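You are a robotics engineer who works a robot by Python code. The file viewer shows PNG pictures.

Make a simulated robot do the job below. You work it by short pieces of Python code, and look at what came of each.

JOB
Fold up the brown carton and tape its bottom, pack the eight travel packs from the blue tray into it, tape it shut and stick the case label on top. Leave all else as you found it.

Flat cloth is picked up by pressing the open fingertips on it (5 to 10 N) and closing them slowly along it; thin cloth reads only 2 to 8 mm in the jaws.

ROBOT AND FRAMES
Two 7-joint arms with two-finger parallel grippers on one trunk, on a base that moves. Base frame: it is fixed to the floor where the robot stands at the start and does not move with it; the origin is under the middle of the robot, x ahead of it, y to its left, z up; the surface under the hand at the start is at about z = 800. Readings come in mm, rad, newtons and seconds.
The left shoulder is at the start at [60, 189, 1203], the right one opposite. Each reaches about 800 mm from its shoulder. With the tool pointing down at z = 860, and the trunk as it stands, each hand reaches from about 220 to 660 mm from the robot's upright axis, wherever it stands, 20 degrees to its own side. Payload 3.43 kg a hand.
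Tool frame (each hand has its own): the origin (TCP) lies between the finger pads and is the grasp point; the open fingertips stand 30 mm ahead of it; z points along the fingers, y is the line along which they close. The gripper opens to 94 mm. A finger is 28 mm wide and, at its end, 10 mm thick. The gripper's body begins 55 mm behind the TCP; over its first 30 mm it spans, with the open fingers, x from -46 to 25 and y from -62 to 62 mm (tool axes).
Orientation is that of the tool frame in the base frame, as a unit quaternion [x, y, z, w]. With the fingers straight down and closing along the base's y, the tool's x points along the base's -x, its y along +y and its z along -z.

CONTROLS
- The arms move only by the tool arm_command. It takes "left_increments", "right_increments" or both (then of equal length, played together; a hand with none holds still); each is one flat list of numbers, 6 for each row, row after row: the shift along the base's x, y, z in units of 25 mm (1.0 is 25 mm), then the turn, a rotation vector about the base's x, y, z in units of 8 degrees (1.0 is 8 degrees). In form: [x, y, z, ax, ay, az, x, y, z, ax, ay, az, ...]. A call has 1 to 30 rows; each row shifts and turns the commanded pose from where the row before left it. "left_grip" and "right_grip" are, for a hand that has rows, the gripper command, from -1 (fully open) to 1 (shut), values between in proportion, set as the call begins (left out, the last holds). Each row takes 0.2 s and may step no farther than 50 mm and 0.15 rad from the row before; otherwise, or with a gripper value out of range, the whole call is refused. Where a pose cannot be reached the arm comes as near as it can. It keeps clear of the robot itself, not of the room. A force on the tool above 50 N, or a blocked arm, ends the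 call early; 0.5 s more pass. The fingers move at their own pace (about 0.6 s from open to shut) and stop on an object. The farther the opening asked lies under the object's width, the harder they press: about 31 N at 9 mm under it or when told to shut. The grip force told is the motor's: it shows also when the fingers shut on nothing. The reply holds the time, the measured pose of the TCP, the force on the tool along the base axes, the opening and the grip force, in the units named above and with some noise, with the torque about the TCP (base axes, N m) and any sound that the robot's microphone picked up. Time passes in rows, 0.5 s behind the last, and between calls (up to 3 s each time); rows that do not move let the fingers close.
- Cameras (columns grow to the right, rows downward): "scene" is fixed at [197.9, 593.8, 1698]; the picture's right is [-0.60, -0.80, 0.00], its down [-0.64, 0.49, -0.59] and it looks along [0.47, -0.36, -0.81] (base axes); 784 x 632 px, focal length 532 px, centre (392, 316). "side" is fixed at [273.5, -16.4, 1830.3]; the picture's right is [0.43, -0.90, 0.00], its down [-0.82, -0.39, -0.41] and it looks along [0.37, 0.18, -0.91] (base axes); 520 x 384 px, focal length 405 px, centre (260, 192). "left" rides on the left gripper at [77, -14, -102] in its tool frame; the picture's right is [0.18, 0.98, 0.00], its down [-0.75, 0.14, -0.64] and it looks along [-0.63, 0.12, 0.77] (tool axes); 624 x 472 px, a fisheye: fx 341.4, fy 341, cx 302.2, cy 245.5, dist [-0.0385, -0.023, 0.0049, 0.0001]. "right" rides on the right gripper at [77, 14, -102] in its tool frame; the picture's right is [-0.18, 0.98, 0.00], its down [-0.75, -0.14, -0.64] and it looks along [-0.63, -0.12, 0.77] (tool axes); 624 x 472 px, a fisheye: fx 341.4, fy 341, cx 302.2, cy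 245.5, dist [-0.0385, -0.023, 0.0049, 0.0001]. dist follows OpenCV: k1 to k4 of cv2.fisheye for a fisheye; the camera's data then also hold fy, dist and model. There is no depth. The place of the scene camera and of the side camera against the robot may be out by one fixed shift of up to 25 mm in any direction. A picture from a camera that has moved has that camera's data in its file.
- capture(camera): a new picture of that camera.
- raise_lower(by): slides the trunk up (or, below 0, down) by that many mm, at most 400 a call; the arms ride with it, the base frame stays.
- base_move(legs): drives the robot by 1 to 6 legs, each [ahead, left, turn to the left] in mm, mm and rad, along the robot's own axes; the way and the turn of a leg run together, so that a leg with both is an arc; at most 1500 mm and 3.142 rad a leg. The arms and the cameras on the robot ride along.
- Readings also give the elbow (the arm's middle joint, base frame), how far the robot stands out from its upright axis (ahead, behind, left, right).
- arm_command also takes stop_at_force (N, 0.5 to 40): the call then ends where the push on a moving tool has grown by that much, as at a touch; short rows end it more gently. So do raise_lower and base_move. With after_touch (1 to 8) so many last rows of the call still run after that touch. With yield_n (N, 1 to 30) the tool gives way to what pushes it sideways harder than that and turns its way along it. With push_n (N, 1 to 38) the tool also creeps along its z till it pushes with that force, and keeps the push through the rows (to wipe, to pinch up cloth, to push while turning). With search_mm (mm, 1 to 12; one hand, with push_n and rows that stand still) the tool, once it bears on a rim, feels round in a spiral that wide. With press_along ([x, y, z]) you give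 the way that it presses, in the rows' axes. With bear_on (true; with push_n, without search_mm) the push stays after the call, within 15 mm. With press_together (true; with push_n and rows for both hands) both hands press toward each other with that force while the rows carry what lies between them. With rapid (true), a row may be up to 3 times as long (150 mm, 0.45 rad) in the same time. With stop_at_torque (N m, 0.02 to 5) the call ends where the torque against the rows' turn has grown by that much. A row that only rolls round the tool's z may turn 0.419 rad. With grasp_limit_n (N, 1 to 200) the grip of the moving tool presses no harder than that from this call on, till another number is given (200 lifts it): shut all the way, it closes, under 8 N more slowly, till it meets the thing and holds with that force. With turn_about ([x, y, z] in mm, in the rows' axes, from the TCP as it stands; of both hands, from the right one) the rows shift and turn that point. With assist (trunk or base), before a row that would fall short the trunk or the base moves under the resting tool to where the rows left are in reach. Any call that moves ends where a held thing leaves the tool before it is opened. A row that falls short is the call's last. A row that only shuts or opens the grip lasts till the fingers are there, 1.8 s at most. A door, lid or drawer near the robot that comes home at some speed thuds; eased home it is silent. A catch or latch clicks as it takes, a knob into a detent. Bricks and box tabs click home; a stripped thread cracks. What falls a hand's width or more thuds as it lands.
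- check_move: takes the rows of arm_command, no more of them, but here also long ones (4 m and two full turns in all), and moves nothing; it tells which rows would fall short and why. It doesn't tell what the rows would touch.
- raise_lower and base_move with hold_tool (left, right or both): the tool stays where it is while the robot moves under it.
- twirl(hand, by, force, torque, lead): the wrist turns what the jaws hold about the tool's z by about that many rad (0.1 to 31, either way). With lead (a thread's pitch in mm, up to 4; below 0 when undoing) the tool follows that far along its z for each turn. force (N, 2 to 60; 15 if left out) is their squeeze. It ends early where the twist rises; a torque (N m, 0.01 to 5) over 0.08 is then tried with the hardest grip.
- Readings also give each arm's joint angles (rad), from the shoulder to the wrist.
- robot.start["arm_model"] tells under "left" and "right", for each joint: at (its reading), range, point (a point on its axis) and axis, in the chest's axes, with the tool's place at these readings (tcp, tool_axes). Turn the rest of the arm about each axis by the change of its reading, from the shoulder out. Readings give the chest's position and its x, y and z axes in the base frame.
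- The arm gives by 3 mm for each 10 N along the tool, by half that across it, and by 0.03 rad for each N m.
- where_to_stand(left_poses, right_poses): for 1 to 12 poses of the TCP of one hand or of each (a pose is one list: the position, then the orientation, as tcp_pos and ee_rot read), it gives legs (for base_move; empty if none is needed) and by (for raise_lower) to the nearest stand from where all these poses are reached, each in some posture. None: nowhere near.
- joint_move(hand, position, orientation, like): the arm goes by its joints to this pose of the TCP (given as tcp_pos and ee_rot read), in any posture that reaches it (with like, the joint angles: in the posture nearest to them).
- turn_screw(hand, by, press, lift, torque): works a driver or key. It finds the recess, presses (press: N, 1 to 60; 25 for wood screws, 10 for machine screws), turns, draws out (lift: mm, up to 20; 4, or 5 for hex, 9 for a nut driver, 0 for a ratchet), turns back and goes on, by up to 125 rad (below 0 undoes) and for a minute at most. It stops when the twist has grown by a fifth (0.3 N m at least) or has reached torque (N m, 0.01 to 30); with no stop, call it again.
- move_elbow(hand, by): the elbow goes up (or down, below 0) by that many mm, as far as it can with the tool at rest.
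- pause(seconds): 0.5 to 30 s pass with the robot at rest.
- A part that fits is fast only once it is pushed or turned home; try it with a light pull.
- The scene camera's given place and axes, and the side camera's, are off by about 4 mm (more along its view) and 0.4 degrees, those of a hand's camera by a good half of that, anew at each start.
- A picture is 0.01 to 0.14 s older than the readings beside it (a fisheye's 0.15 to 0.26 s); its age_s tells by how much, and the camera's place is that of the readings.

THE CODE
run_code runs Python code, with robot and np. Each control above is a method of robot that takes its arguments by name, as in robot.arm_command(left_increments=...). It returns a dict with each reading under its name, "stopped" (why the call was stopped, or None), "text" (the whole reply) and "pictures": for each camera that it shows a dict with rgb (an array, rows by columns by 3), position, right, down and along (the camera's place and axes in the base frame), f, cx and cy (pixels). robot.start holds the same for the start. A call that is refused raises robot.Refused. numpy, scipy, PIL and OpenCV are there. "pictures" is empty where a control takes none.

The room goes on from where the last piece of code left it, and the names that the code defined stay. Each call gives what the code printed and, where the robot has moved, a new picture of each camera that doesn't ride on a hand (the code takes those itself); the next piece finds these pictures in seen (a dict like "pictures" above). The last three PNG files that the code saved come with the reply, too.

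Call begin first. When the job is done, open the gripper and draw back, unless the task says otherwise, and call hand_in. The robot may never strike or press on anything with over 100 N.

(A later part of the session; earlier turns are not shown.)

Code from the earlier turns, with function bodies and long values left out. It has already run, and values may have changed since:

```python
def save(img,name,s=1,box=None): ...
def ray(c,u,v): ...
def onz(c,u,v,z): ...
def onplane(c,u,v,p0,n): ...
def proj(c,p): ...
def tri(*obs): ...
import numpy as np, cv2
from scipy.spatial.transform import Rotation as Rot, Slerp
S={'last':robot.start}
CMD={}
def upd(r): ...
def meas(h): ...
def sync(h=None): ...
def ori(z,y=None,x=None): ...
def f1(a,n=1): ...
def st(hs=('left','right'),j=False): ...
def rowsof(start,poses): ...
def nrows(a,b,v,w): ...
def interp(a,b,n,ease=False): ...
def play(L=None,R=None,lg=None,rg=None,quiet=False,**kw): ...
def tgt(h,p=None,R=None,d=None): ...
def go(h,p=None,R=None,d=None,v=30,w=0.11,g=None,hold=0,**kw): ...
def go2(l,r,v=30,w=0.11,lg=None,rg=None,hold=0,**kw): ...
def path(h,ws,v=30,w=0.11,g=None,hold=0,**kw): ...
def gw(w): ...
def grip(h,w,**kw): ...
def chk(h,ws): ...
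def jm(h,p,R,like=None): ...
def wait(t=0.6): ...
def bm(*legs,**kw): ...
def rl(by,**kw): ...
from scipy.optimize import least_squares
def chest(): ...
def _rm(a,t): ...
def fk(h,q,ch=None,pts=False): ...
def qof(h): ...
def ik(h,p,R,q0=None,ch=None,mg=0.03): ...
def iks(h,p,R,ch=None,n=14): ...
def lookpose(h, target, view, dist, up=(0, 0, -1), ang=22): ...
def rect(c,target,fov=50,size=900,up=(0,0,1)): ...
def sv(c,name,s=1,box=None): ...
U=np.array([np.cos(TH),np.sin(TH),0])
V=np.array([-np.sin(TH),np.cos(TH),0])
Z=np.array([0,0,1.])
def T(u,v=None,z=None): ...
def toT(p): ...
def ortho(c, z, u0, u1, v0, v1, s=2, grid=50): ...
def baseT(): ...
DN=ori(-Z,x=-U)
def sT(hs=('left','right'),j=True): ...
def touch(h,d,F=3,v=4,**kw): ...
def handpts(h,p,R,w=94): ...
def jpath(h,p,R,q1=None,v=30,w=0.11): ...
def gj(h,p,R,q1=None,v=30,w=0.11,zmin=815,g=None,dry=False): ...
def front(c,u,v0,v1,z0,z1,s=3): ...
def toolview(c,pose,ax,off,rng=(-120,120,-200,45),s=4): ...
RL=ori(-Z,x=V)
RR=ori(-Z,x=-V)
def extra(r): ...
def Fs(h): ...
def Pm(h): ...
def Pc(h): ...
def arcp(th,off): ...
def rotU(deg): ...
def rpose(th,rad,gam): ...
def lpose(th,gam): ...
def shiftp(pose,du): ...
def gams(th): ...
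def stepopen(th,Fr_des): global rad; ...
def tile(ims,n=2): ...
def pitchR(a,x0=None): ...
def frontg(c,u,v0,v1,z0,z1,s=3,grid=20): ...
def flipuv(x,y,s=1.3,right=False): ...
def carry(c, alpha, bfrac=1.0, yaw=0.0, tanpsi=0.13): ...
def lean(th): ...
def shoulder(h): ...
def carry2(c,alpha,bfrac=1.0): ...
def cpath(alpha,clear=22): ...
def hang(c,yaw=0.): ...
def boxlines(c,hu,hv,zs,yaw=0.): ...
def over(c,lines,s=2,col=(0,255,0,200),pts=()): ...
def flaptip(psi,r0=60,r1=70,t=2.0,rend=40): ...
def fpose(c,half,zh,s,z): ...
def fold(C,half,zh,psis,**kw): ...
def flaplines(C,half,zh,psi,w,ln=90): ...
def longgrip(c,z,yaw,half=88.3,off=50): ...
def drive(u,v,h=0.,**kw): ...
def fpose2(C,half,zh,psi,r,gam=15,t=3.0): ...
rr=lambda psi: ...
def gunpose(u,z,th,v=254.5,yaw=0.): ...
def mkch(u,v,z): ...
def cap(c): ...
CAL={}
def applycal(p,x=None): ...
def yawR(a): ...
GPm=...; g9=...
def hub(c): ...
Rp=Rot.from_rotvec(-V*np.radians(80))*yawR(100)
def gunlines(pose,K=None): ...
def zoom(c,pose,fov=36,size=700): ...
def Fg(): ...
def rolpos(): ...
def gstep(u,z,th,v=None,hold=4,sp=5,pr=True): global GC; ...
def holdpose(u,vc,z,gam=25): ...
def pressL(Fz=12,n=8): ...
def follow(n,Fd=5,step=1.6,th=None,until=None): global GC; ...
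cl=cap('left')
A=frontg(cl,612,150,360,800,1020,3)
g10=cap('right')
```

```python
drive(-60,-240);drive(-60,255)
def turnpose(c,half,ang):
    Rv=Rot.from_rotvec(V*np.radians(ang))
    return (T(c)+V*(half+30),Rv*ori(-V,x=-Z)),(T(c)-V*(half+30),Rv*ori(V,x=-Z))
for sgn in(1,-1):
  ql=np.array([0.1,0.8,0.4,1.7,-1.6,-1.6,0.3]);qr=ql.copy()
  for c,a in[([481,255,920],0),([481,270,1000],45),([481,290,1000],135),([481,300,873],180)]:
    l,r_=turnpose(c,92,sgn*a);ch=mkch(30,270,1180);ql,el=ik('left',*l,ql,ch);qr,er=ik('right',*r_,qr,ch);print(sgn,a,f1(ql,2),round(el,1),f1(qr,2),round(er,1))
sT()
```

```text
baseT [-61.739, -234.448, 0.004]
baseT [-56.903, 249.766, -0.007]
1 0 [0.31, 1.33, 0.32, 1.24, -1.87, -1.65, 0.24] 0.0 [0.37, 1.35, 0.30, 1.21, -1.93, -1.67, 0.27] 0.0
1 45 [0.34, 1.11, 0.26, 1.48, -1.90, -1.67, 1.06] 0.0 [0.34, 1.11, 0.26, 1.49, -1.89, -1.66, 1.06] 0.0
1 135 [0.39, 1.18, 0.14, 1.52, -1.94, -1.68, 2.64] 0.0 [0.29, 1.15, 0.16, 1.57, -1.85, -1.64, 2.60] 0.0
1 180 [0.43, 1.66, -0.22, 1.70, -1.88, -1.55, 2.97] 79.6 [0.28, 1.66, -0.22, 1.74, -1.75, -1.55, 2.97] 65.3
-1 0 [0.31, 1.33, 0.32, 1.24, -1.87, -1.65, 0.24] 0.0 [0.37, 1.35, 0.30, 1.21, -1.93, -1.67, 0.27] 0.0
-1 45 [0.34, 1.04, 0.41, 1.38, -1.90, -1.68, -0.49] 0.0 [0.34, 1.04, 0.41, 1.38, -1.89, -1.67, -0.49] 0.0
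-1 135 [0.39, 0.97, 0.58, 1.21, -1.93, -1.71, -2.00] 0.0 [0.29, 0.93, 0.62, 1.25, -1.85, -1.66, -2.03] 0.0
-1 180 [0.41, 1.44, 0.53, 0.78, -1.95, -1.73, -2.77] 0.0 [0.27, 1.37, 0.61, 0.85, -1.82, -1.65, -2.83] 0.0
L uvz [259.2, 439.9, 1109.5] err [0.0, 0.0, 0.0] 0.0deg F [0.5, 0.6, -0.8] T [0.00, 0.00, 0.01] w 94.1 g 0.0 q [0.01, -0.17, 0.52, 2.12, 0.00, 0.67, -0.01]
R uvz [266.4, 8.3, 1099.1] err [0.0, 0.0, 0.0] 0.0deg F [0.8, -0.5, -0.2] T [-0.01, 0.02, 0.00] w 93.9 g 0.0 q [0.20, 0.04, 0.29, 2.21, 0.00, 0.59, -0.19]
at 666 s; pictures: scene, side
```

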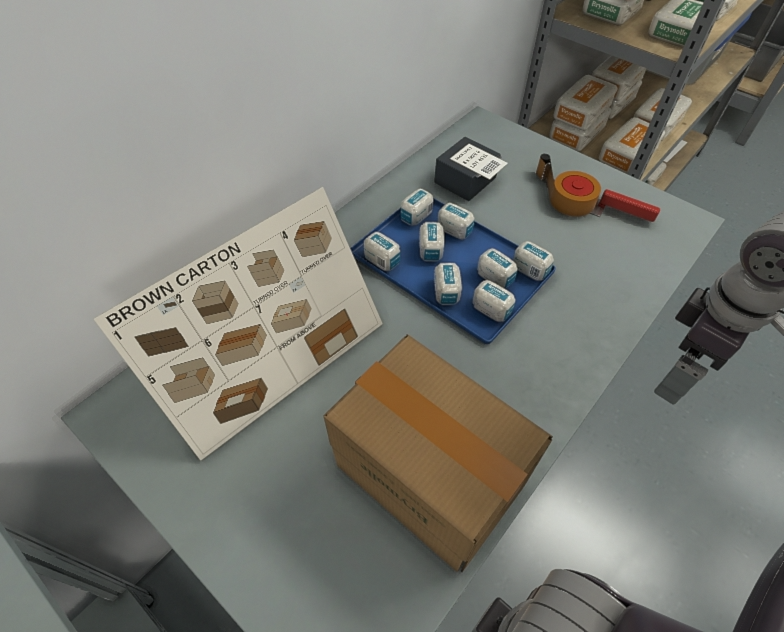

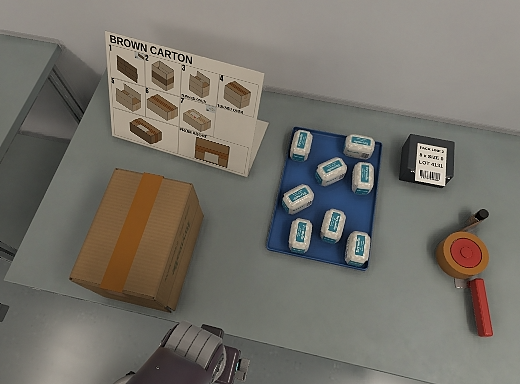

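```python
l,r_=turnpose([300,252,1120],150,0)
ql,e=ik('left',*l,np.array([0.5,0.5,0.5,2,-2,-1.7,0.3]));qr,e2=ik('right',*r_,np.array([0.5,0.5,0.5,2,-2,-1.7,0.3]));print(f1(ql,2),f1(qr,2),e,e2)
jm('left',*l,like=ql);jm('right',*r_,like=qr);sT()
go2(*turnpose([392,252,1120],125,0),lg=gw(60),rg=gw(60))
drive(30,270);rl(-90);wait(0.6);sync()
go2(*turnpose([481,255,1010],120,0),v=15);go2(*turnpose([481,255,922],108,0),v=12,hold=2);sT()
cl=cap('left');cr=cap('right');save(np.hstack([cl['rgb'][::-1,::-1],cr['rgb'][::-1,::-1]]),'a.png')
```

```text
[0.59, 0.67, 0.45, 1.76, -2.14, -1.71, 0.22] [0.57, 0.67, 0.45, 1.77, -2.13, -1.71, 0.22] 0.0001693317375705677 0.00016150793276563694
L uvz [300.2, 431.5, 1120.4] err [0.2, -0.5, 0.4] 0.2deg F [0.7, 0.1, -1.1] T [-0.01, 0.01, 0.04] w 94.1 g 0.0 q [0.59, 0.67, 0.41, 1.82, -2.15, -1.71, 0.21]
R uvz [298.8, 71.4, 1119.2] err [-1.2, -0.6, -0.8] 0.2deg F [-0.6, -0.4, 0.0] T [0.02, -0.02, 0.01] w 93.9 g 0.0 q [0.58, 0.72, 0.32, 1.86, -2.14, -1.70, 0.20]
baseT [29.233, 275.750, 0.002]
chest [-27.2, 272.9, 1116.4]
L uvz [481.4, 391.7, 920.9] err [0.4, -1.3, -1.1] 0.3deg F [0.9, 0.6, 1.0] T [0.01, -0.01, -0.03] w 60.1 g 0.0 q [0.33, 1.10, 0.37, 1.38, -1.89, -1.66, 0.27]
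R uvz [479.1, 117.8, 920.7] err [-1.9, 0.8, -1.3] 0.2deg F [0.2, -0.1, -0.2] T [0.00, -0.04, 0.03] w 59.6 g 0.1 q [0.42, 1.16, 0.26, 1.40, -1.97, -1.70, 0.29]
at 682 s; pictures: scene, side, a.png
```

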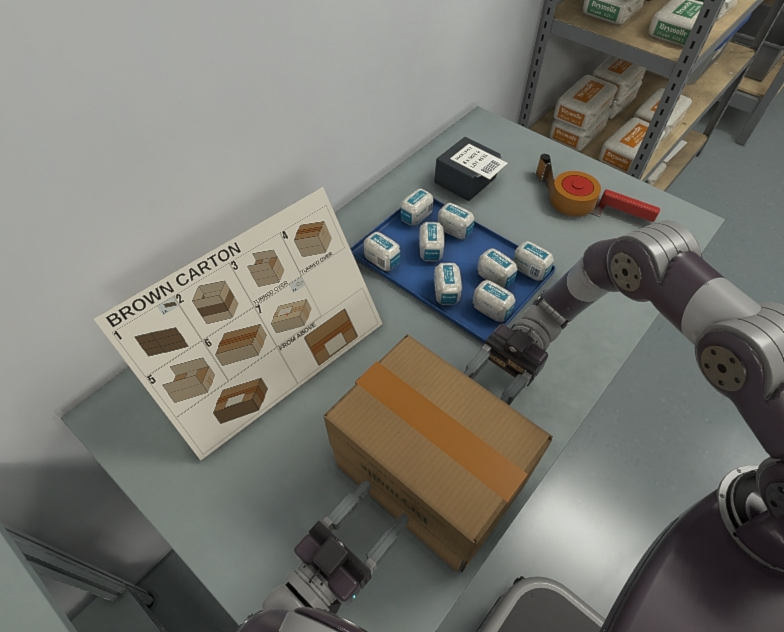

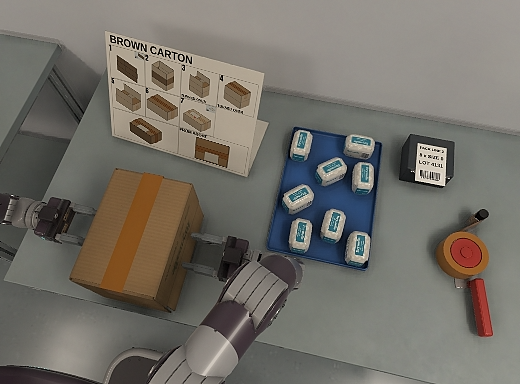

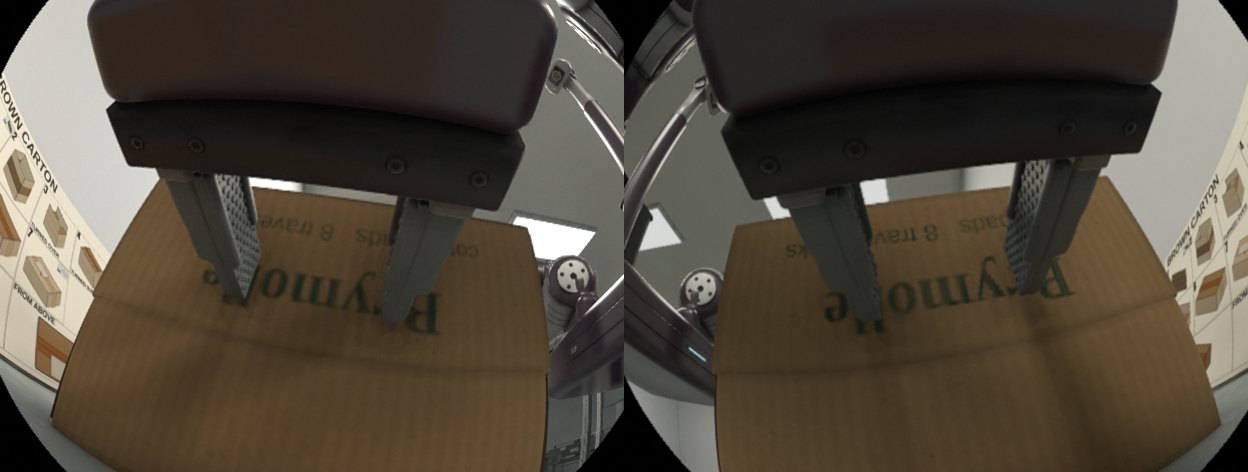

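```python
go2(*turnpose([481,255.5,922],97,0),v=5)
for hf in np.arange(95,85,-1.0):
    go2(*turnpose([481,255.5,922],hf,0),v=5,hold=3);print(hf,f1(Fs('left')),f1(Fs('right')))
    if (Fs('left')[1]-Fs('right')[1])/2>7.5: break
go2(*turnpose([481,255.5,947],hf,0),v=6,hold=4);sT()
cl=cap('left');cr=cap('right');save(np.hstack([cl['rgb'][::-1,::-1],cr['rgb'][::-1,::-1]]),'a.png')
```

```text
95.0 [0.2, 0.4, -1.2] [0.1, 0.2, 0.3]
94.0 [0.8, -0.5, 0.8] [0.3, -0.3, -0.1]
93.0 [0.4, 3.3, -0.3] [-0.2, -3.2, -1.0]
92.0 [0.5, 6.3, -0.7] [-1.0, -4.9, 0.3]
91.0 [0.8, 8.6, -0.1] [-1.5, -9.6, -0.2]
L uvz [481.2, 378.3, 945.0] err [0.2, 1.8, -2.0] 0.2deg F [-0.7, 8.7, -0.1] T [-0.03, 0.01, -0.11] w 60.1 g 0.0 q [0.30, 1.01, 0.38, 1.45, -1.86, -1.66, 0.28]
R uvz [479.2, 130.4, 945.7] err [-1.8, -4.1, -1.3] 0.2deg F [0.5, -9.3, -2.5] T [-0.07, -0.01, 0.11] w 59.8 g 0.1 q [0.39, 1.07, 0.27, 1.48, -1.94, -1.69, 0.29]
at 689 s; pictures: scene, side, a.png
```

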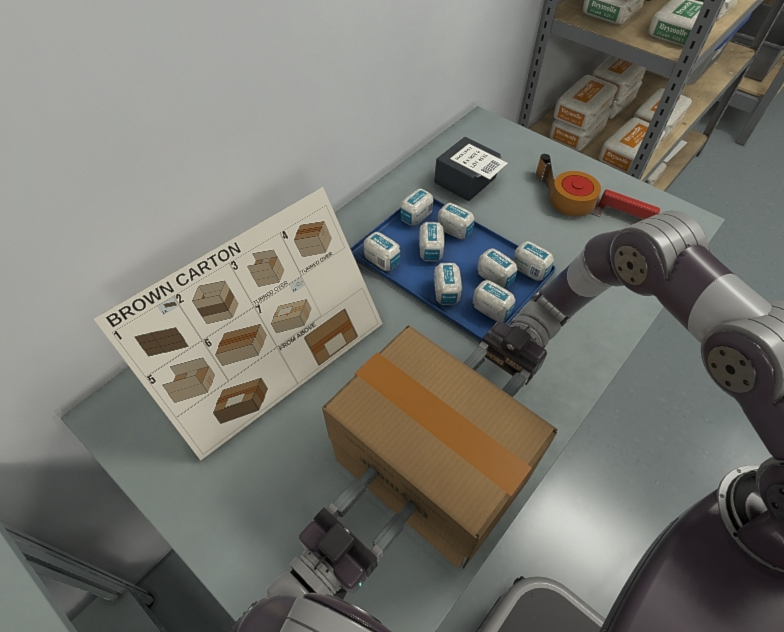

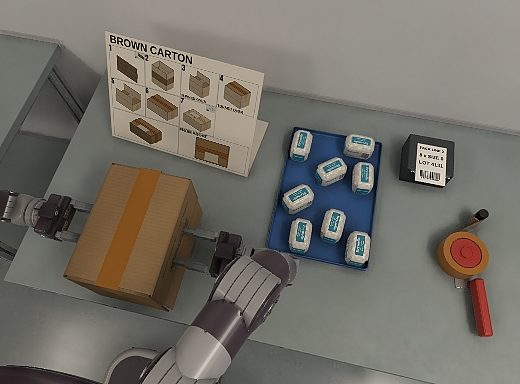

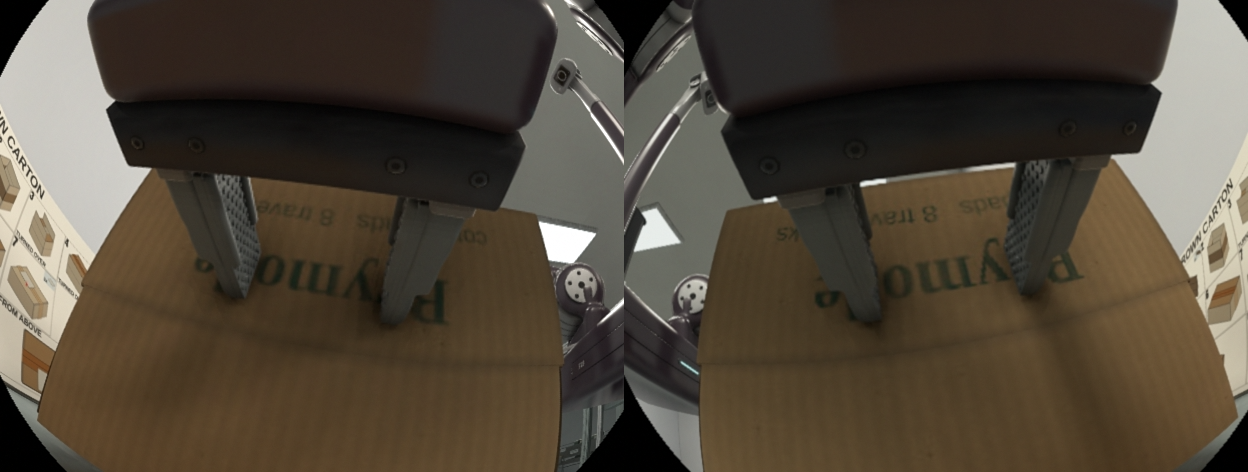

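```python
hf=90.3
go2(*turnpose([481,275,1008],hf,0),v=8,hold=2)
ang=0
for a in [-45,-90,-135,-180]:
    PP=[turnpose([481,275-25*x/180,1008],hf,x) for x in np.linspace(ang,a,13)[1:]]+[turnpose([481,275-25*a/180,1008],hf,a)]*3;ang=a
    r=play(L=[p[0] for p in PP],R=[p[1] for p in PP]);sq=(Fs('left')[1]-Fs('right')[1])/2
    print(a,f1(Fs('left')),f1(Fs('right')),f1(qof('left'),2))
    hf+=np.clip((sq-11)*0.3,-1,1)
    if r['stopped']: break
sT()
cl=cap('left');cr=cap('right');save(np.hstack([cl['rgb'],cr['rgb']]),'a.png')
```

```text
-45 [0.7, 11.3, -0.4] [0.4, -11.7, -0.3] [0.36, 0.82, 0.44, 1.47, -1.90, -1.71, -0.40]
-90 [0.2, 10.3, 0.0] [-0.0, -10.4, -1.4] [0.37, 0.78, 0.52, 1.40, -1.91, -1.73, -1.16]
-135 [0.5, 11.7, 0.2] [0.6, -11.2, -1.3] [0.38, 0.74, 0.62, 1.31, -1.92, -1.75, -1.92]
-180 [-1.6, 10.5, -1.2] [0.9, -9.5, -0.3] [0.40, 0.73, 0.70, 1.22, -1.93, -1.76, -2.69]
L uvz [481.9, 422.4, 1007.6] err [0.9, 2.0, -0.4] 0.5deg F [-1.6, 10.5, -1.2] T [0.13, 0.02, -0.02] w 60.1 g 0.2 q [0.40, 0.73, 0.70, 1.22, -1.93, -1.76, -2.69]
R uvz [480.4, 175.8, 1005.3] err [-0.6, -3.8, -2.7] 0.5deg F [0.9, -9.5, -0.3] T [-0.03, -0.06, -0.21] w 59.9 g 0.5 q [0.29, 0.71, 0.66, 1.36, -1.83, -1.68, -2.75]
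at 705 s; pictures: scene, side, a.png
```

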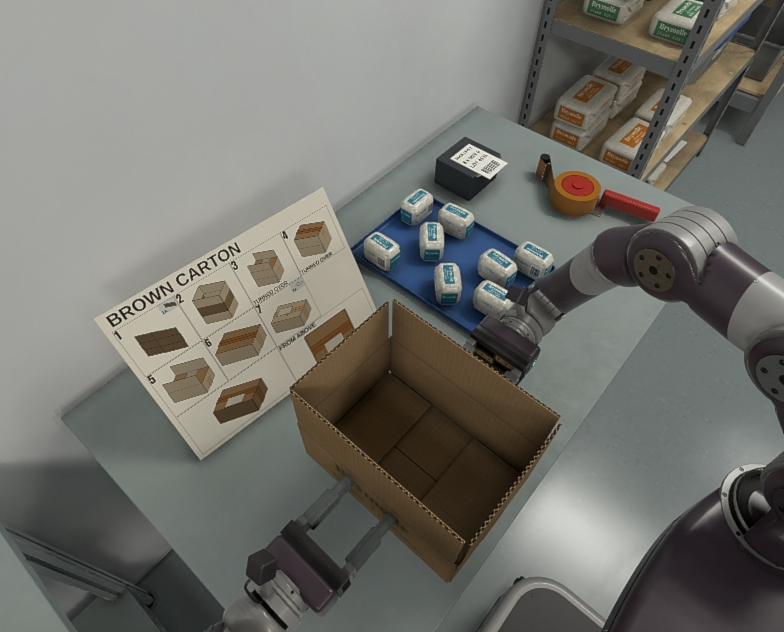

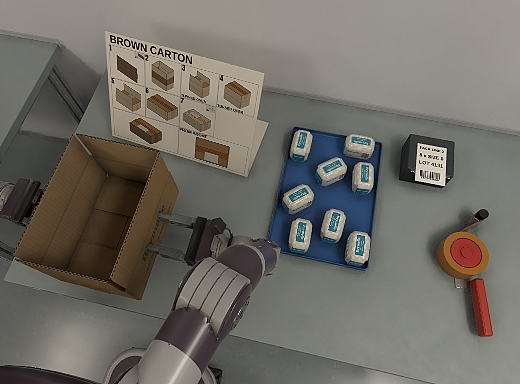

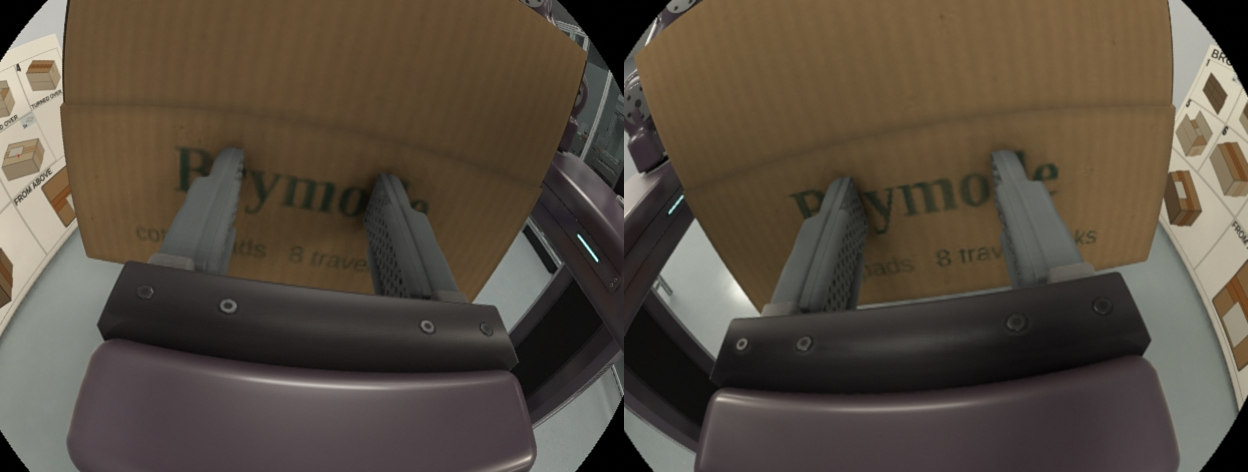

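```python
r=go2(*turnpose([480,300,885],hf,-180),v=10,hold=2);sT()
r=go2(*turnpose([480,300,862],hf,-180),v=2,stop_at_force=4);sT()
go2(tgt('left',d=V*8),tgt('right',d=-V*8),v=2,hold=2);sT(j=False)
go2(tgt('left',d=V*25+Z*30),tgt('right',d=-V*15+Z*30),v=10)
go2(tgt('left',d=Z*150),tgt('right',d=Z*150),v=20);sT()
```

```text
L uvz [480.6, 423.0, 884.5] err [0.6, 2.9, -0.5] 0.5deg F [-0.2, 11.3, -1.2] T [0.11, 0.03, 0.02] w 60.1 g 0.5 q [0.40, 1.13, 0.67, 0.95, -1.95, -1.72, -2.79]
R uvz [479.8, 175.8, 884.0] err [-0.2, -4.1, -1.0] 0.4deg F [1.4, -12.0, -0.7] T [-0.03, -0.08, -0.07] w 59.8 g 0.7 q [0.29, 1.09, 0.66, 1.09, -1.83, -1.65, -2.86]
  STOPPED: stopped in row 8 (left hand): the force on the tool changed by as much as was asked; the commanded pose now lies on the row's line, as far along as the tool got
L uvz [480.1, 422.9, 872.8] err [0.0, 0.0, 0.0] 0.0deg F [0.4, 0.7, -1.1] T [-0.01, -0.02, 0.04] w 60.1 g 0.2 q [0.40, 1.17, 0.66, 0.92, -1.95, -1.73, -2.78]
R uvz [479.2, 174.7, 872.2] err [0.0, 0.0, 0.0] 0.0deg F [0.2, -1.1, -1.0] T [-0.06, -0.01, -0.02] w 59.6 g 0.0 q [0.29, 1.13, 0.66, 1.06, -1.83, -1.65, -2.85]
L uvz [481.7, 430.9, 871.9] err [1.6, 0.0, -0.9] 0.2deg F [0.6, -0.1, 0.4] T [-0.01, 0.00, -0.02] w 60.1 g 0.0 
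R uvz [479.6, 167.8, 874.5] err [0.4, 1.2, 2.3] 0.3deg F [0.9, -0.3, -0.2] T [0.02, -0.04, -0.03] w 59.6 g 0.1 
L uvz [480.0, 454.0, 1053.0] err [-0.1, -1.9, 0.2] 0.2deg F [0.1, -0.0, 0.4] T [-0.00, -0.02, -0.02] w 60.1 g 0.1 q [0.47, 0.64, 0.68, 1.22, -1.97, -1.84, -2.59]
R uvz [480.7, 154.4, 1054.5] err [1.5, 2.7, 2.3] 0.2deg F [-0.2, -0.4, -0.5] T [0.02, -0.01, 0.03] w 59.6 g 0.1 q [0.34, 0.58, 0.66, 1.39, -1.86, -1.73, -2.65]
at 715 s; pictures: scene, side
```

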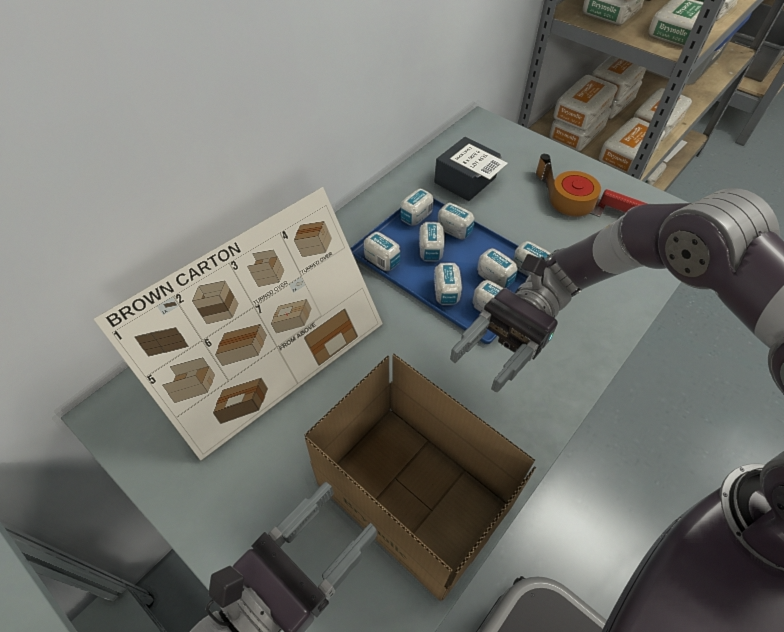

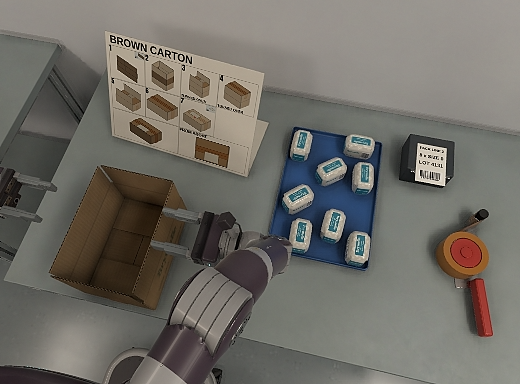

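```python
rl(130);wait(0.6);sync()
drive(-40,275)
QD=np.array([0,0.1,0.4,2.0,0,0.65,0])
jm('left',T(300,480,1140),DN,like=QD);jm('right',T(300,70,1140),DN,like=QD);sT()
go2(tgt('left'),tgt('right'),lg=-1,rg=-1)
drive(20,0);drive(130,0)
PV=[]
for p,R in [(T(600,-170,1020),DN),(T(640,-120,1010),yawR(95)),(T(640,-230,1010),yawR(-95)),(T(720,-170,990),pitchR(15))]:
    q,e=ik('right',p,R);print(f1(q,2),round(e,1))
sT()
```

```text
chest [-26.5, 273.6, 1252.7]
baseT [-42.314, 272.291, 0.000]
L uvz [300.4, 480.4, 1140.8] err [0.4, 0.4, 0.8] 0.4deg F [-0.1, 0.4, 0.1] T [-0.01, -0.01, 0.04] w 60.1 g 0.1 q [0.07, -0.04, 0.50, 2.06, 0.00, 0.62, -0.08]
R uvz [298.9, 71.6, 1140.0] err [-1.1, 1.6, 0.0] 0.1deg F [0.2, -0.1, -0.6] T [0.01, -0.01, 0.05] w 59.6 g 0.0 q [0.04, -0.02, 0.45, 2.10, 0.00, 0.61, -0.04]
baseT [18.111, -3.302, 0.000]
baseT [129.212, 0.915, 0.008]
[-0.04, 0.59, 0.43, 1.60, -0.00, 0.52, 0.04] 0.0
[-0.15, 0.75, 0.34, 1.42, -0.00, 0.62, 1.63] 0.0
[0.10, 0.74, 0.35, 1.43, -0.00, 0.61, -1.58] 0.0
[-0.03, 0.88, 0.32, 1.29, -0.03, 0.39, 0.06] 0.0
L uvz [473.8, 213.4, 1140.3] err [0.0, 0.0, 0.0] 0.0deg F [-0.9, 0.5, 0.4] T [0.00, -0.03, -0.02] w 93.9 g 0.1 q [0.07, -0.04, 0.50, 2.06, 0.01, 0.63, -0.07]
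R uvz [473.6, -196.4, 1139.9] err [0.0, 0.0, 0.0] 0.0deg F [0.2, -0.5, -0.7] T [0.01, 0.01, 0.03] w 93.4 g 0.1 q [0.04, -0.01, 0.45, 2.09, 0.00, 0.61, -0.04]
at 732 s; pictures: scene, side
```

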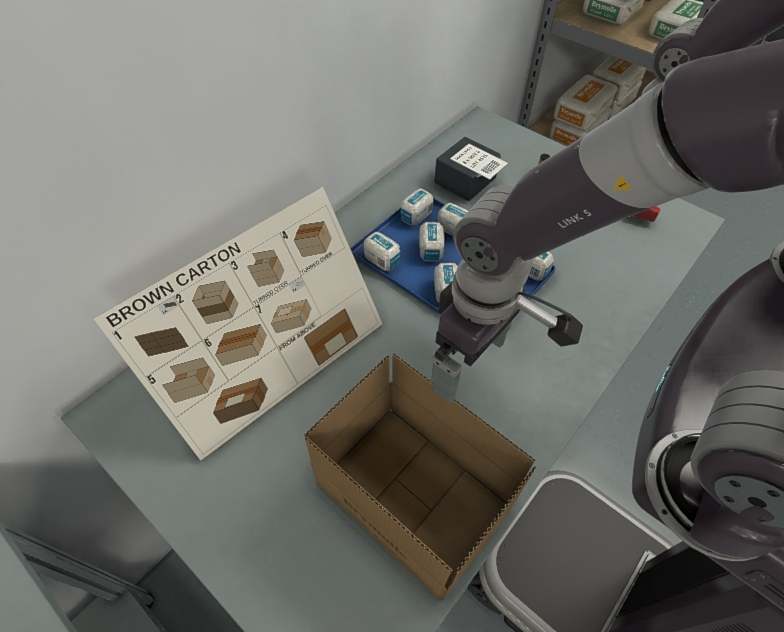

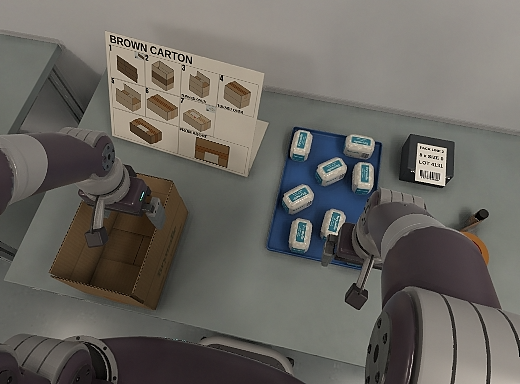

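```python
PV=[]
for p,R in [(T(600,-170,1020),DN),(T(720,-170,990),pitchR(15)),(T(660,-110,1010),yawR(95)),(T(600,-110,960),yawR(60)),(T(600,-170,1000),DN),(T(660,-230,1010),yawR(-95)),(T(620,-220,960),yawR(-60)),(T(600,-170,1040),DN)]:
    go('right',p,R,w=0.13);wait(0.7);PV.append(cap('right'))
save(np.hstack([ortho(c,868,520,920,-300,-30,1.6,20) for c in [PV[0],PV[1],PV[2],PV[5]]]),'a.png')
```

```text
Traceback (most recent call last):
  File "code91", line 4, in <module>
    go('right',p,R,w=0.13);wait(0.7);PV.append(cap('right'))
    ~~^^^^^^^^^^^^^^^^^^^^
Refused: row 5 steps farther than a row can; nothing moved
at 736 s; pictures: scene, side
```

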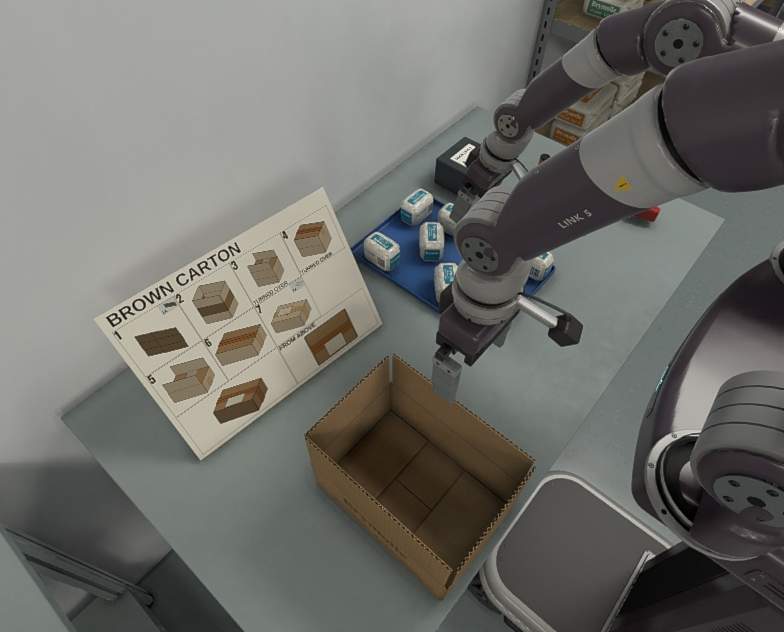

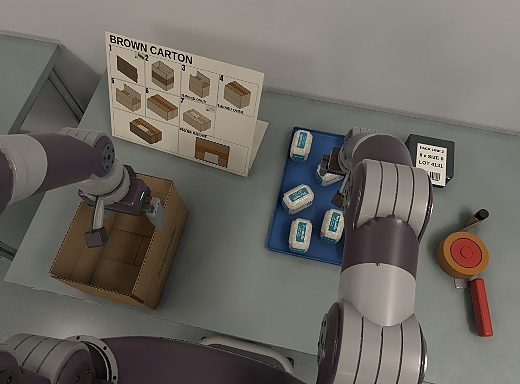

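```python
print(len(PV))
for p,R in [(T(660,-110,1010),yawR(95)),(T(600,-110,960),yawR(60)),(T(600,-170,1000),DN),(T(660,-230,1010),yawR(-95)),(T(620,-220,960),yawR(-60)),(T(600,-170,1040),DN)]:
    go('right',p,R);wait(0.7);PV.append(cap('right'))
save(np.hstack([ortho(c,868,520,920,-300,-30,1.6,20) for c in [PV[0],PV[1],PV[2],PV[5]]]),'a.png')
```

```text
2
at 759 s; pictures: scene, side, a.png
```

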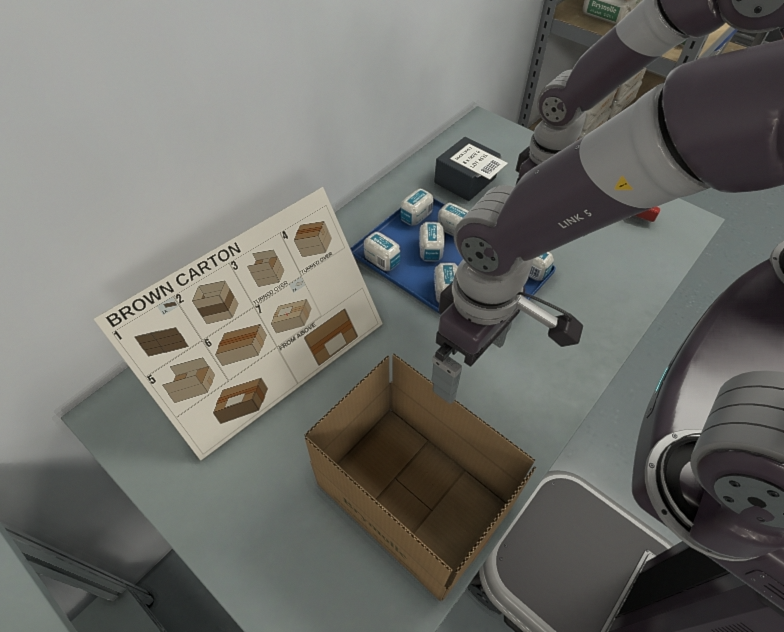

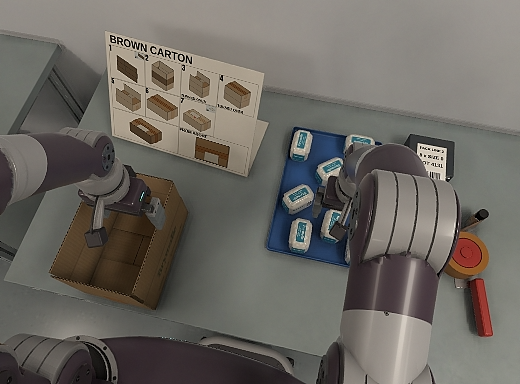

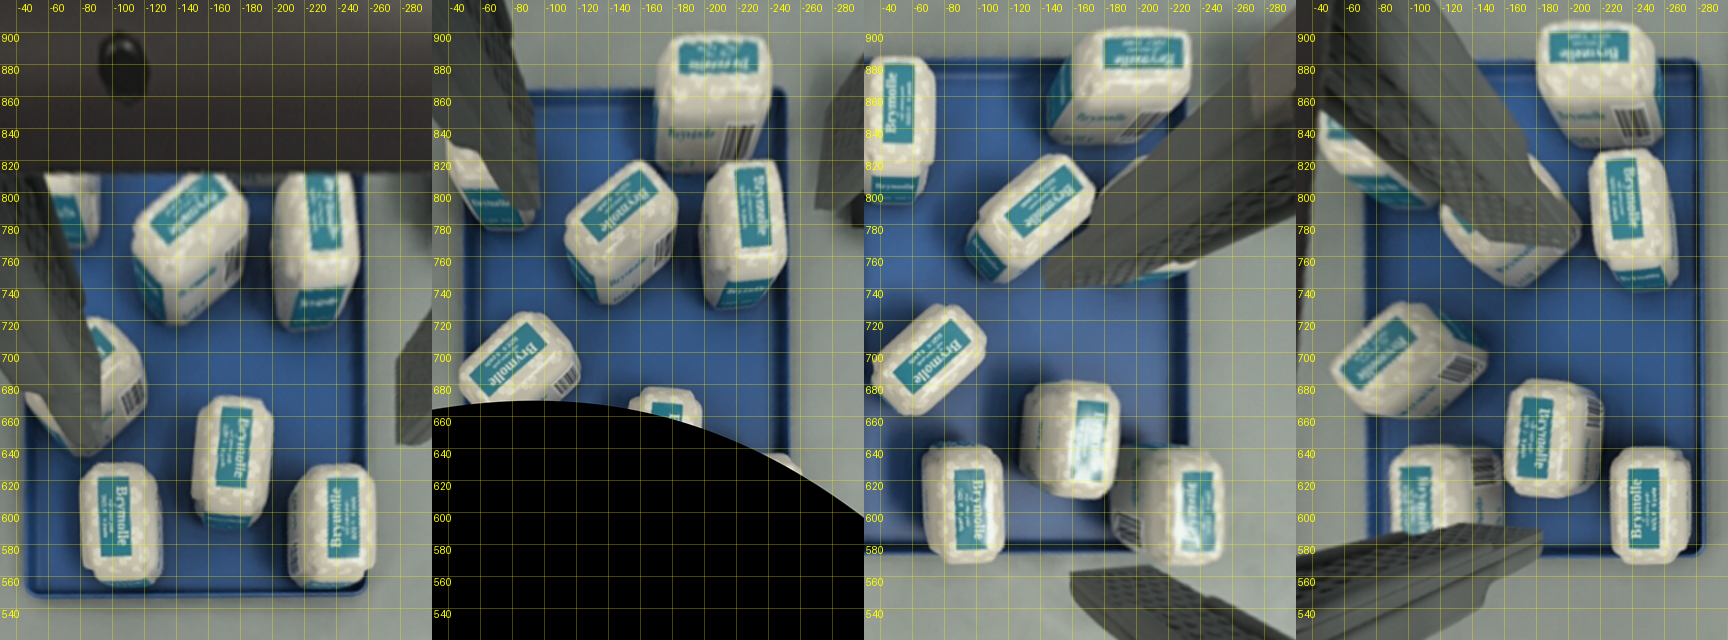

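```python
def labels(c,z,box=(520,930,-310,-20),s=3):
    u0,u1,v0,v1=box;im=ortho(c,z,u0,u1,v0,v1,s,0).astype(int);r,g,b=im[...,0],im[...,1],im[...,2]
    m=((g-r>22)&(b-r>25)&(g>0.8*b)).astype(np.uint8)
    m=cv2.morphologyEx(m,cv2.MORPH_CLOSE,np.ones((9,9),np.uint8));m=cv2.morphologyEx(m,cv2.MORPH_OPEN,np.ones((5,5),np.uint8))
    cs,_=cv2.findContours(m,cv2.RETR_EXTERNAL,cv2.CHAIN_APPROX_NONE);out=[]
    for k in cs:
        (x,y),(w,h),a=cv2.minAreaRect(k);ar=cv2.contourArea(cv2.convexHull(k))
        if w<h: w,h,a=h,w,a+90
        if 46<w/s<57 and 16.5<h/s<24 and ar>0.85*w*h:
            d=np.array([-np.sin(np.radians(a)),-np.cos(np.radians(a))]);yaw=(np.degrees(np.arctan2(d[1],d[0]))+90)%180-90
            out.append((u1-y/s,v1-x/s,yaw,w/s,h/s))
    return out
PK0=np.array([[600,-104],[600,-240],[645,-174],[698,-78],[795,-147],[795,-228],[858,-56],[886,-207]],float)
obs=[]
for i,c in enumerate(PV):
    L=labels(c,862)
    for l in L:
        d=np.linalg.norm(PK0-l[:2],axis=1);j=np.argmin(d)
        if d[j]<18: obs.append((i,j,proj(c,T(l[0],l[1],862)),l[2]));print(i,j,f1(l))
def resid(x):
    r=[]
    for i,j,uv,_ in obs:
        c=applycal(dict(PV[i]),x[:6]*[1,1,1,.01,.01,.01]);r+=list(proj(c,T(x[7+2*j],x[8+2*j],x[6]))-uv)
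    return np.r_[r,x[:3]/2.5,x[3:6]/0.45,(x[7:]-PK0.ravel())/50]
s_=least_squares(resid,np.r_[np.zeros(6),862,PK0.ravel()],loss='soft_l1');x=s_.x
print('cal',f1(x[:6],2),'z',x[6],'rms',np.sqrt(np.mean(s_.fun[:2*len(obs)]**2)));print(x[7:].reshape(-1,2))
```

```text
0 1 [598.3, -246.5, 0.0, 51.3, 20.3]
0 0 [599.2, -100.1, 2.2, 51.2, 20.2]
0 2 [643.5, -176.4, -4.8, 51.4, 20.7]
0 5 [794.8, -234.2, 4.9, 50.6, 20.6]
0 4 [796.9, -147.3, -50.2, 51.7, 20.7]
1 3 [698.0, -74.6, -47.9, 51.1, 20.3]
1 4 [797.4, -146.4, -50.0, 51.3, 20.1]
1 5 [796.0, -233.0, 5.2, 51.4, 20.4]
1 7 [892.1, -210.5, -88.3, 51.4, 20.8]
2 1 [599.0, -244.2, 1.3, 51.0, 20.1]
2 0 [600.3, -97.9, 1.4, 51.2, 20.0]
2 3 [698.1, -73.1, -47.5, 51.3, 20.3]
2 4 [797.7, -144.8, -49.9, 51.3, 20.3]
2 6 [860.4, -51.8, -1.1, 51.4, 20.0]
2 7 [892.5, -208.5, -90.0, 51.0, 19.7]
3 0 [603.0, -98.6, 1.6, 51.4, 20.1]
3 4 [800.4, -145.6, -50.0, 51.3, 20.1]
3 5 [798.7, -231.9, 5.0, 51.3, 20.4]
4 1 [599.0, -246.8, 0.0, 51.3, 20.3]
4 0 [599.9, -100.1, 1.9, 51.3, 20.2]
4 2 [644.4, -176.8, -4.8, 51.5, 20.5]
5 1 [601.7, -245.5, 0.0, 51.3, 20.3]
5 2 [646.8, -175.9, -4.5, 51.5, 20.3]
5 3 [701.0, -75.1, -47.7, 50.8, 19.9]
5 5 [799.9, -233.2, 5.4, 52.0, 20.3]
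5 7 [897.3, -210.7, -88.5, 51.6, 20.5]
6 1 [601.5, -245.3, 0.4, 51.7, 20.5]
6 0 [602.7, -99.6, 1.6, 50.9, 20.1]
6 2 [646.7, -175.4, -4.6, 51.4, 20.1]
6 4 [801.3, -145.5, -49.4, 51.6, 20.8]
6 5 [799.6, -232.3, 5.6, 52.3, 20.3]
6 6 [863.8, -51.3, 0.0, 52.3, 20.0]
7 1 [600.3, -246.8, 0.0, 51.3, 20.3]
7 0 [601.1, -100.1, 1.6, 51.4, 20.5]
7 2 [645.7, -176.7, -4.8, 51.8, 20.6]
7 4 [799.7, -147.3, -49.8, 51.9, 20.8]
7 5 [798.6, -234.4, 5.1, 52.4, 20.6]
cal [0.18, 0.28, 1.45, -0.17, 0.42, -0.02] z 862.9058147316312 rms 0.6318402076957061
[[ 601.7  -99.6]
 [ 600.6 -244.9]
 [ 645.4 -175.3]
 [ 699.   -74.5]
 [ 798.3 -145.7]
 [ 797.2 -231.7]
 [ 859.9  -52.7]
 [ 893.4 -209. ]]
at 759 s; pictures: none, as the robot has not moved
```

```python
CAL['right']=x[:6]*[1,1,1,.01,.01,.01]
PK=[(x[7+2*j],x[8+2*j],np.mean([((o[3]+135)%180-135) for o in obs if o[1]==j])) for j in range(8)];print([f1(p) for p in PK])
b=baseT()
go2((T(b[0]+280,b[1]+360,1160),DN),(T(b[0]+340,b[1]-120,1100),DN))
drive(95,300)
go('right',T(480,299,1100),RR);wait(0.6);v1=cap('right')
go('right',T(480,299,1100),DN);go('right',T(480,299,1100),RL);wait(0.6);v2=cap('right');sT()
save(np.hstack([ortho(v1,992,330,630,190,410,3,20),ortho(v2,992,330,630,190,410,3,20)]),'a.png')
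L=boxlines([479.7,298.8],129,89,[806,901,992])
save(np.hstack([over(v1,L)[:700,100:1150],over(v2,L)[:700,100:1150]]),'b.png')
```

```text
['[601.7, -99.6, 1.7]', '[600.6, -244.9, 0.3]', '[645.4, -175.3, -4.7]', '[699.0, -74.5, -47.7]', '[798.3, -145.7, -49.9]', '[797.2, -231.7, 5.2]', '[859.9, -52.7, -0.6]', '[893.4, -209.0, -88.9]']
baseT [101.239, 301.208, -0.008]
L uvz [380.9, 659.2, 1159.5] err [0.2, 0.3, -0.1] 0.0deg F [-0.0, -0.2, 0.2] T [-0.00, -0.01, -0.02] w 93.9 g 0.0 q [0.66, -0.09, 0.48, 2.08, 0.01, 0.67, -0.67]
R uvz [480.2, 298.8, 1101.9] err [0.2, -0.2, 1.9] 0.2deg F [0.7, 0.6, 0.5] T [0.01, -0.06, 0.02] w 93.4 g 0.0 q [-0.53, 0.27, 0.51, 1.73, -0.00, 0.63, 2.10]
at 776 s; pictures: scene, side, a.png
```

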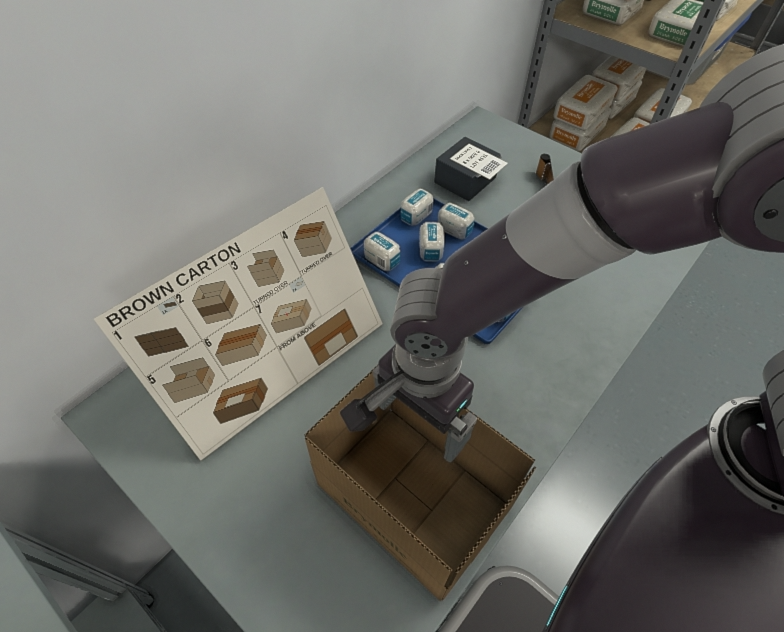

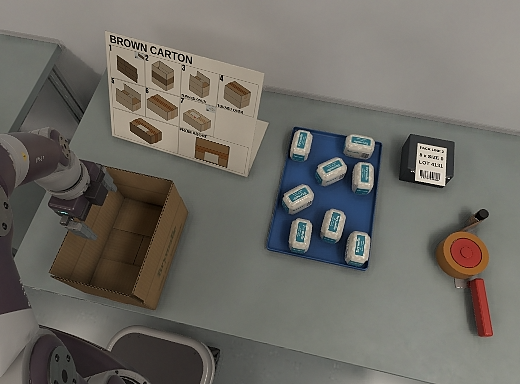

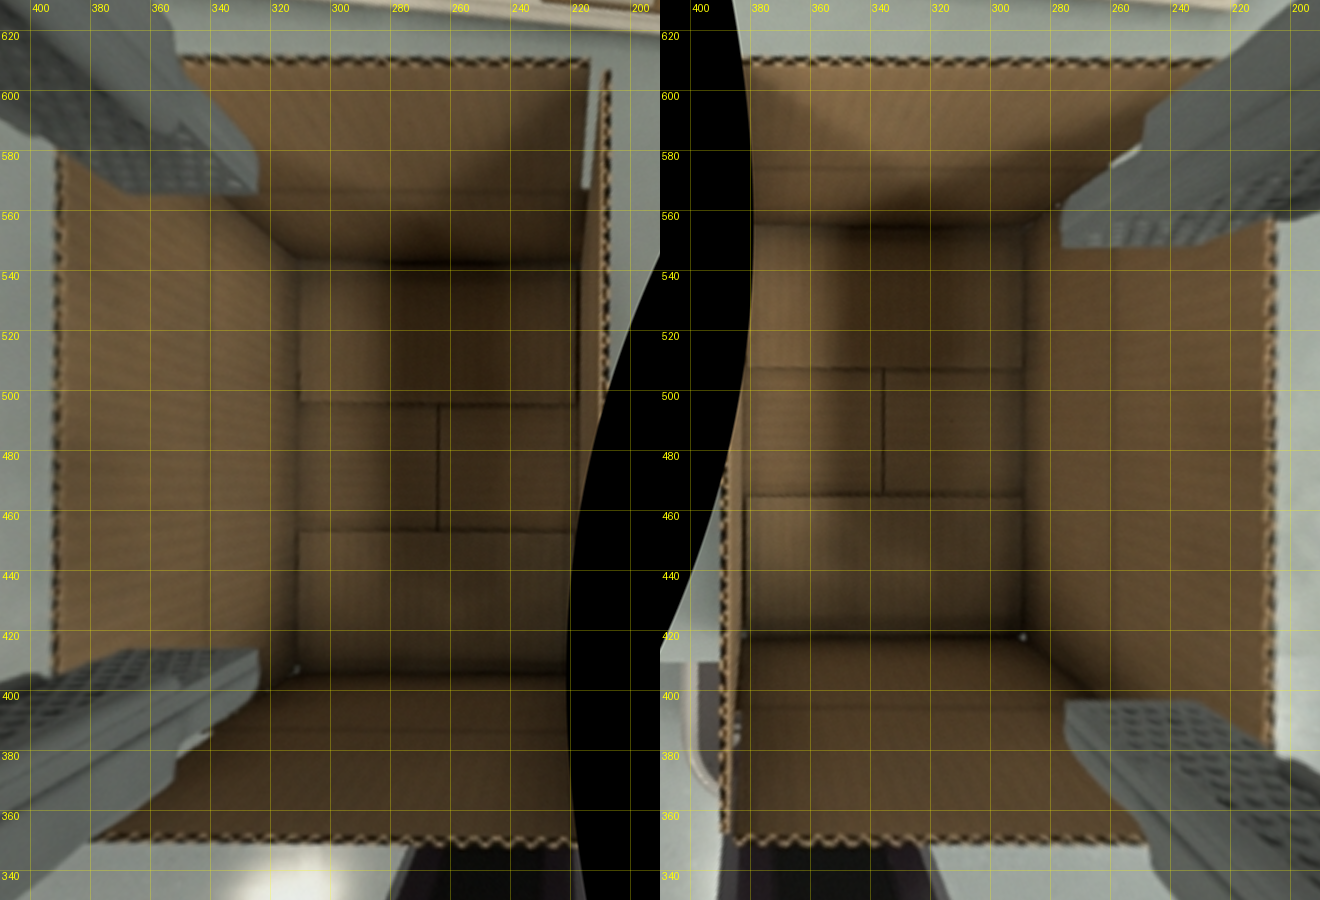

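```python
def pickpose(pk,z=861,tilt=0.,flip=False,off=6.):
    a=np.radians(pk[2]+(0 if flip else 180));xd=T(np.cos(a),np.sin(a),0);R=ori(-Z,x=xd)
    R=R*Rot.from_euler('y',-tilt,degrees=True)
    return T(pk[0],pk[1],z)+xd*off,R
def pick(pk,w=68,**kw):
    p,R=pickpose(pk,**kw)
    go('right',p+Z*90,R,g=gw(w),grasp_limit_n=14);go('right',p+Z*42,R,v=15,hold=3)
    e=meas('right')[0]-CMD['right'][0];p=p-np.clip(e,-2,2)*0.6
    r=go('right',p,R,v=5,stop_at_force=4)
    if r['stopped']: sT('right');return False
    go('right',g=1,hold=6,grasp_limit_n=14);sT('right',j=False)
    go('right',d=Z*50,v=10,hold=3);sT('right',j=False)
    return 44<S['last']['right_width']<84
go('right',T(450,200,1100),DN)
drive(135,0)
ok=pick(PK[0]);print(ok)
c=cap('right');sv(c,'r.png',1.5)
```

```text
baseT [136.616, 5.350, 0.006]
R uvz [596.6, -99.6, 862.3] err [0.4, 0.3, 1.7] 0.2deg F [-0.9, -0.6, 1.7] T [0.04, -0.05, 0.03] w 50.3 g 11.8 
R uvz [596.3, -98.1, 910.1] err [0.1, 1.8, -0.5] 0.2deg F [0.1, -0.3, -0.4] T [-0.01, 0.01, 0.00] w 50.3 g 11.8 
True
at 793 s; pictures: scene, side, r.png
```

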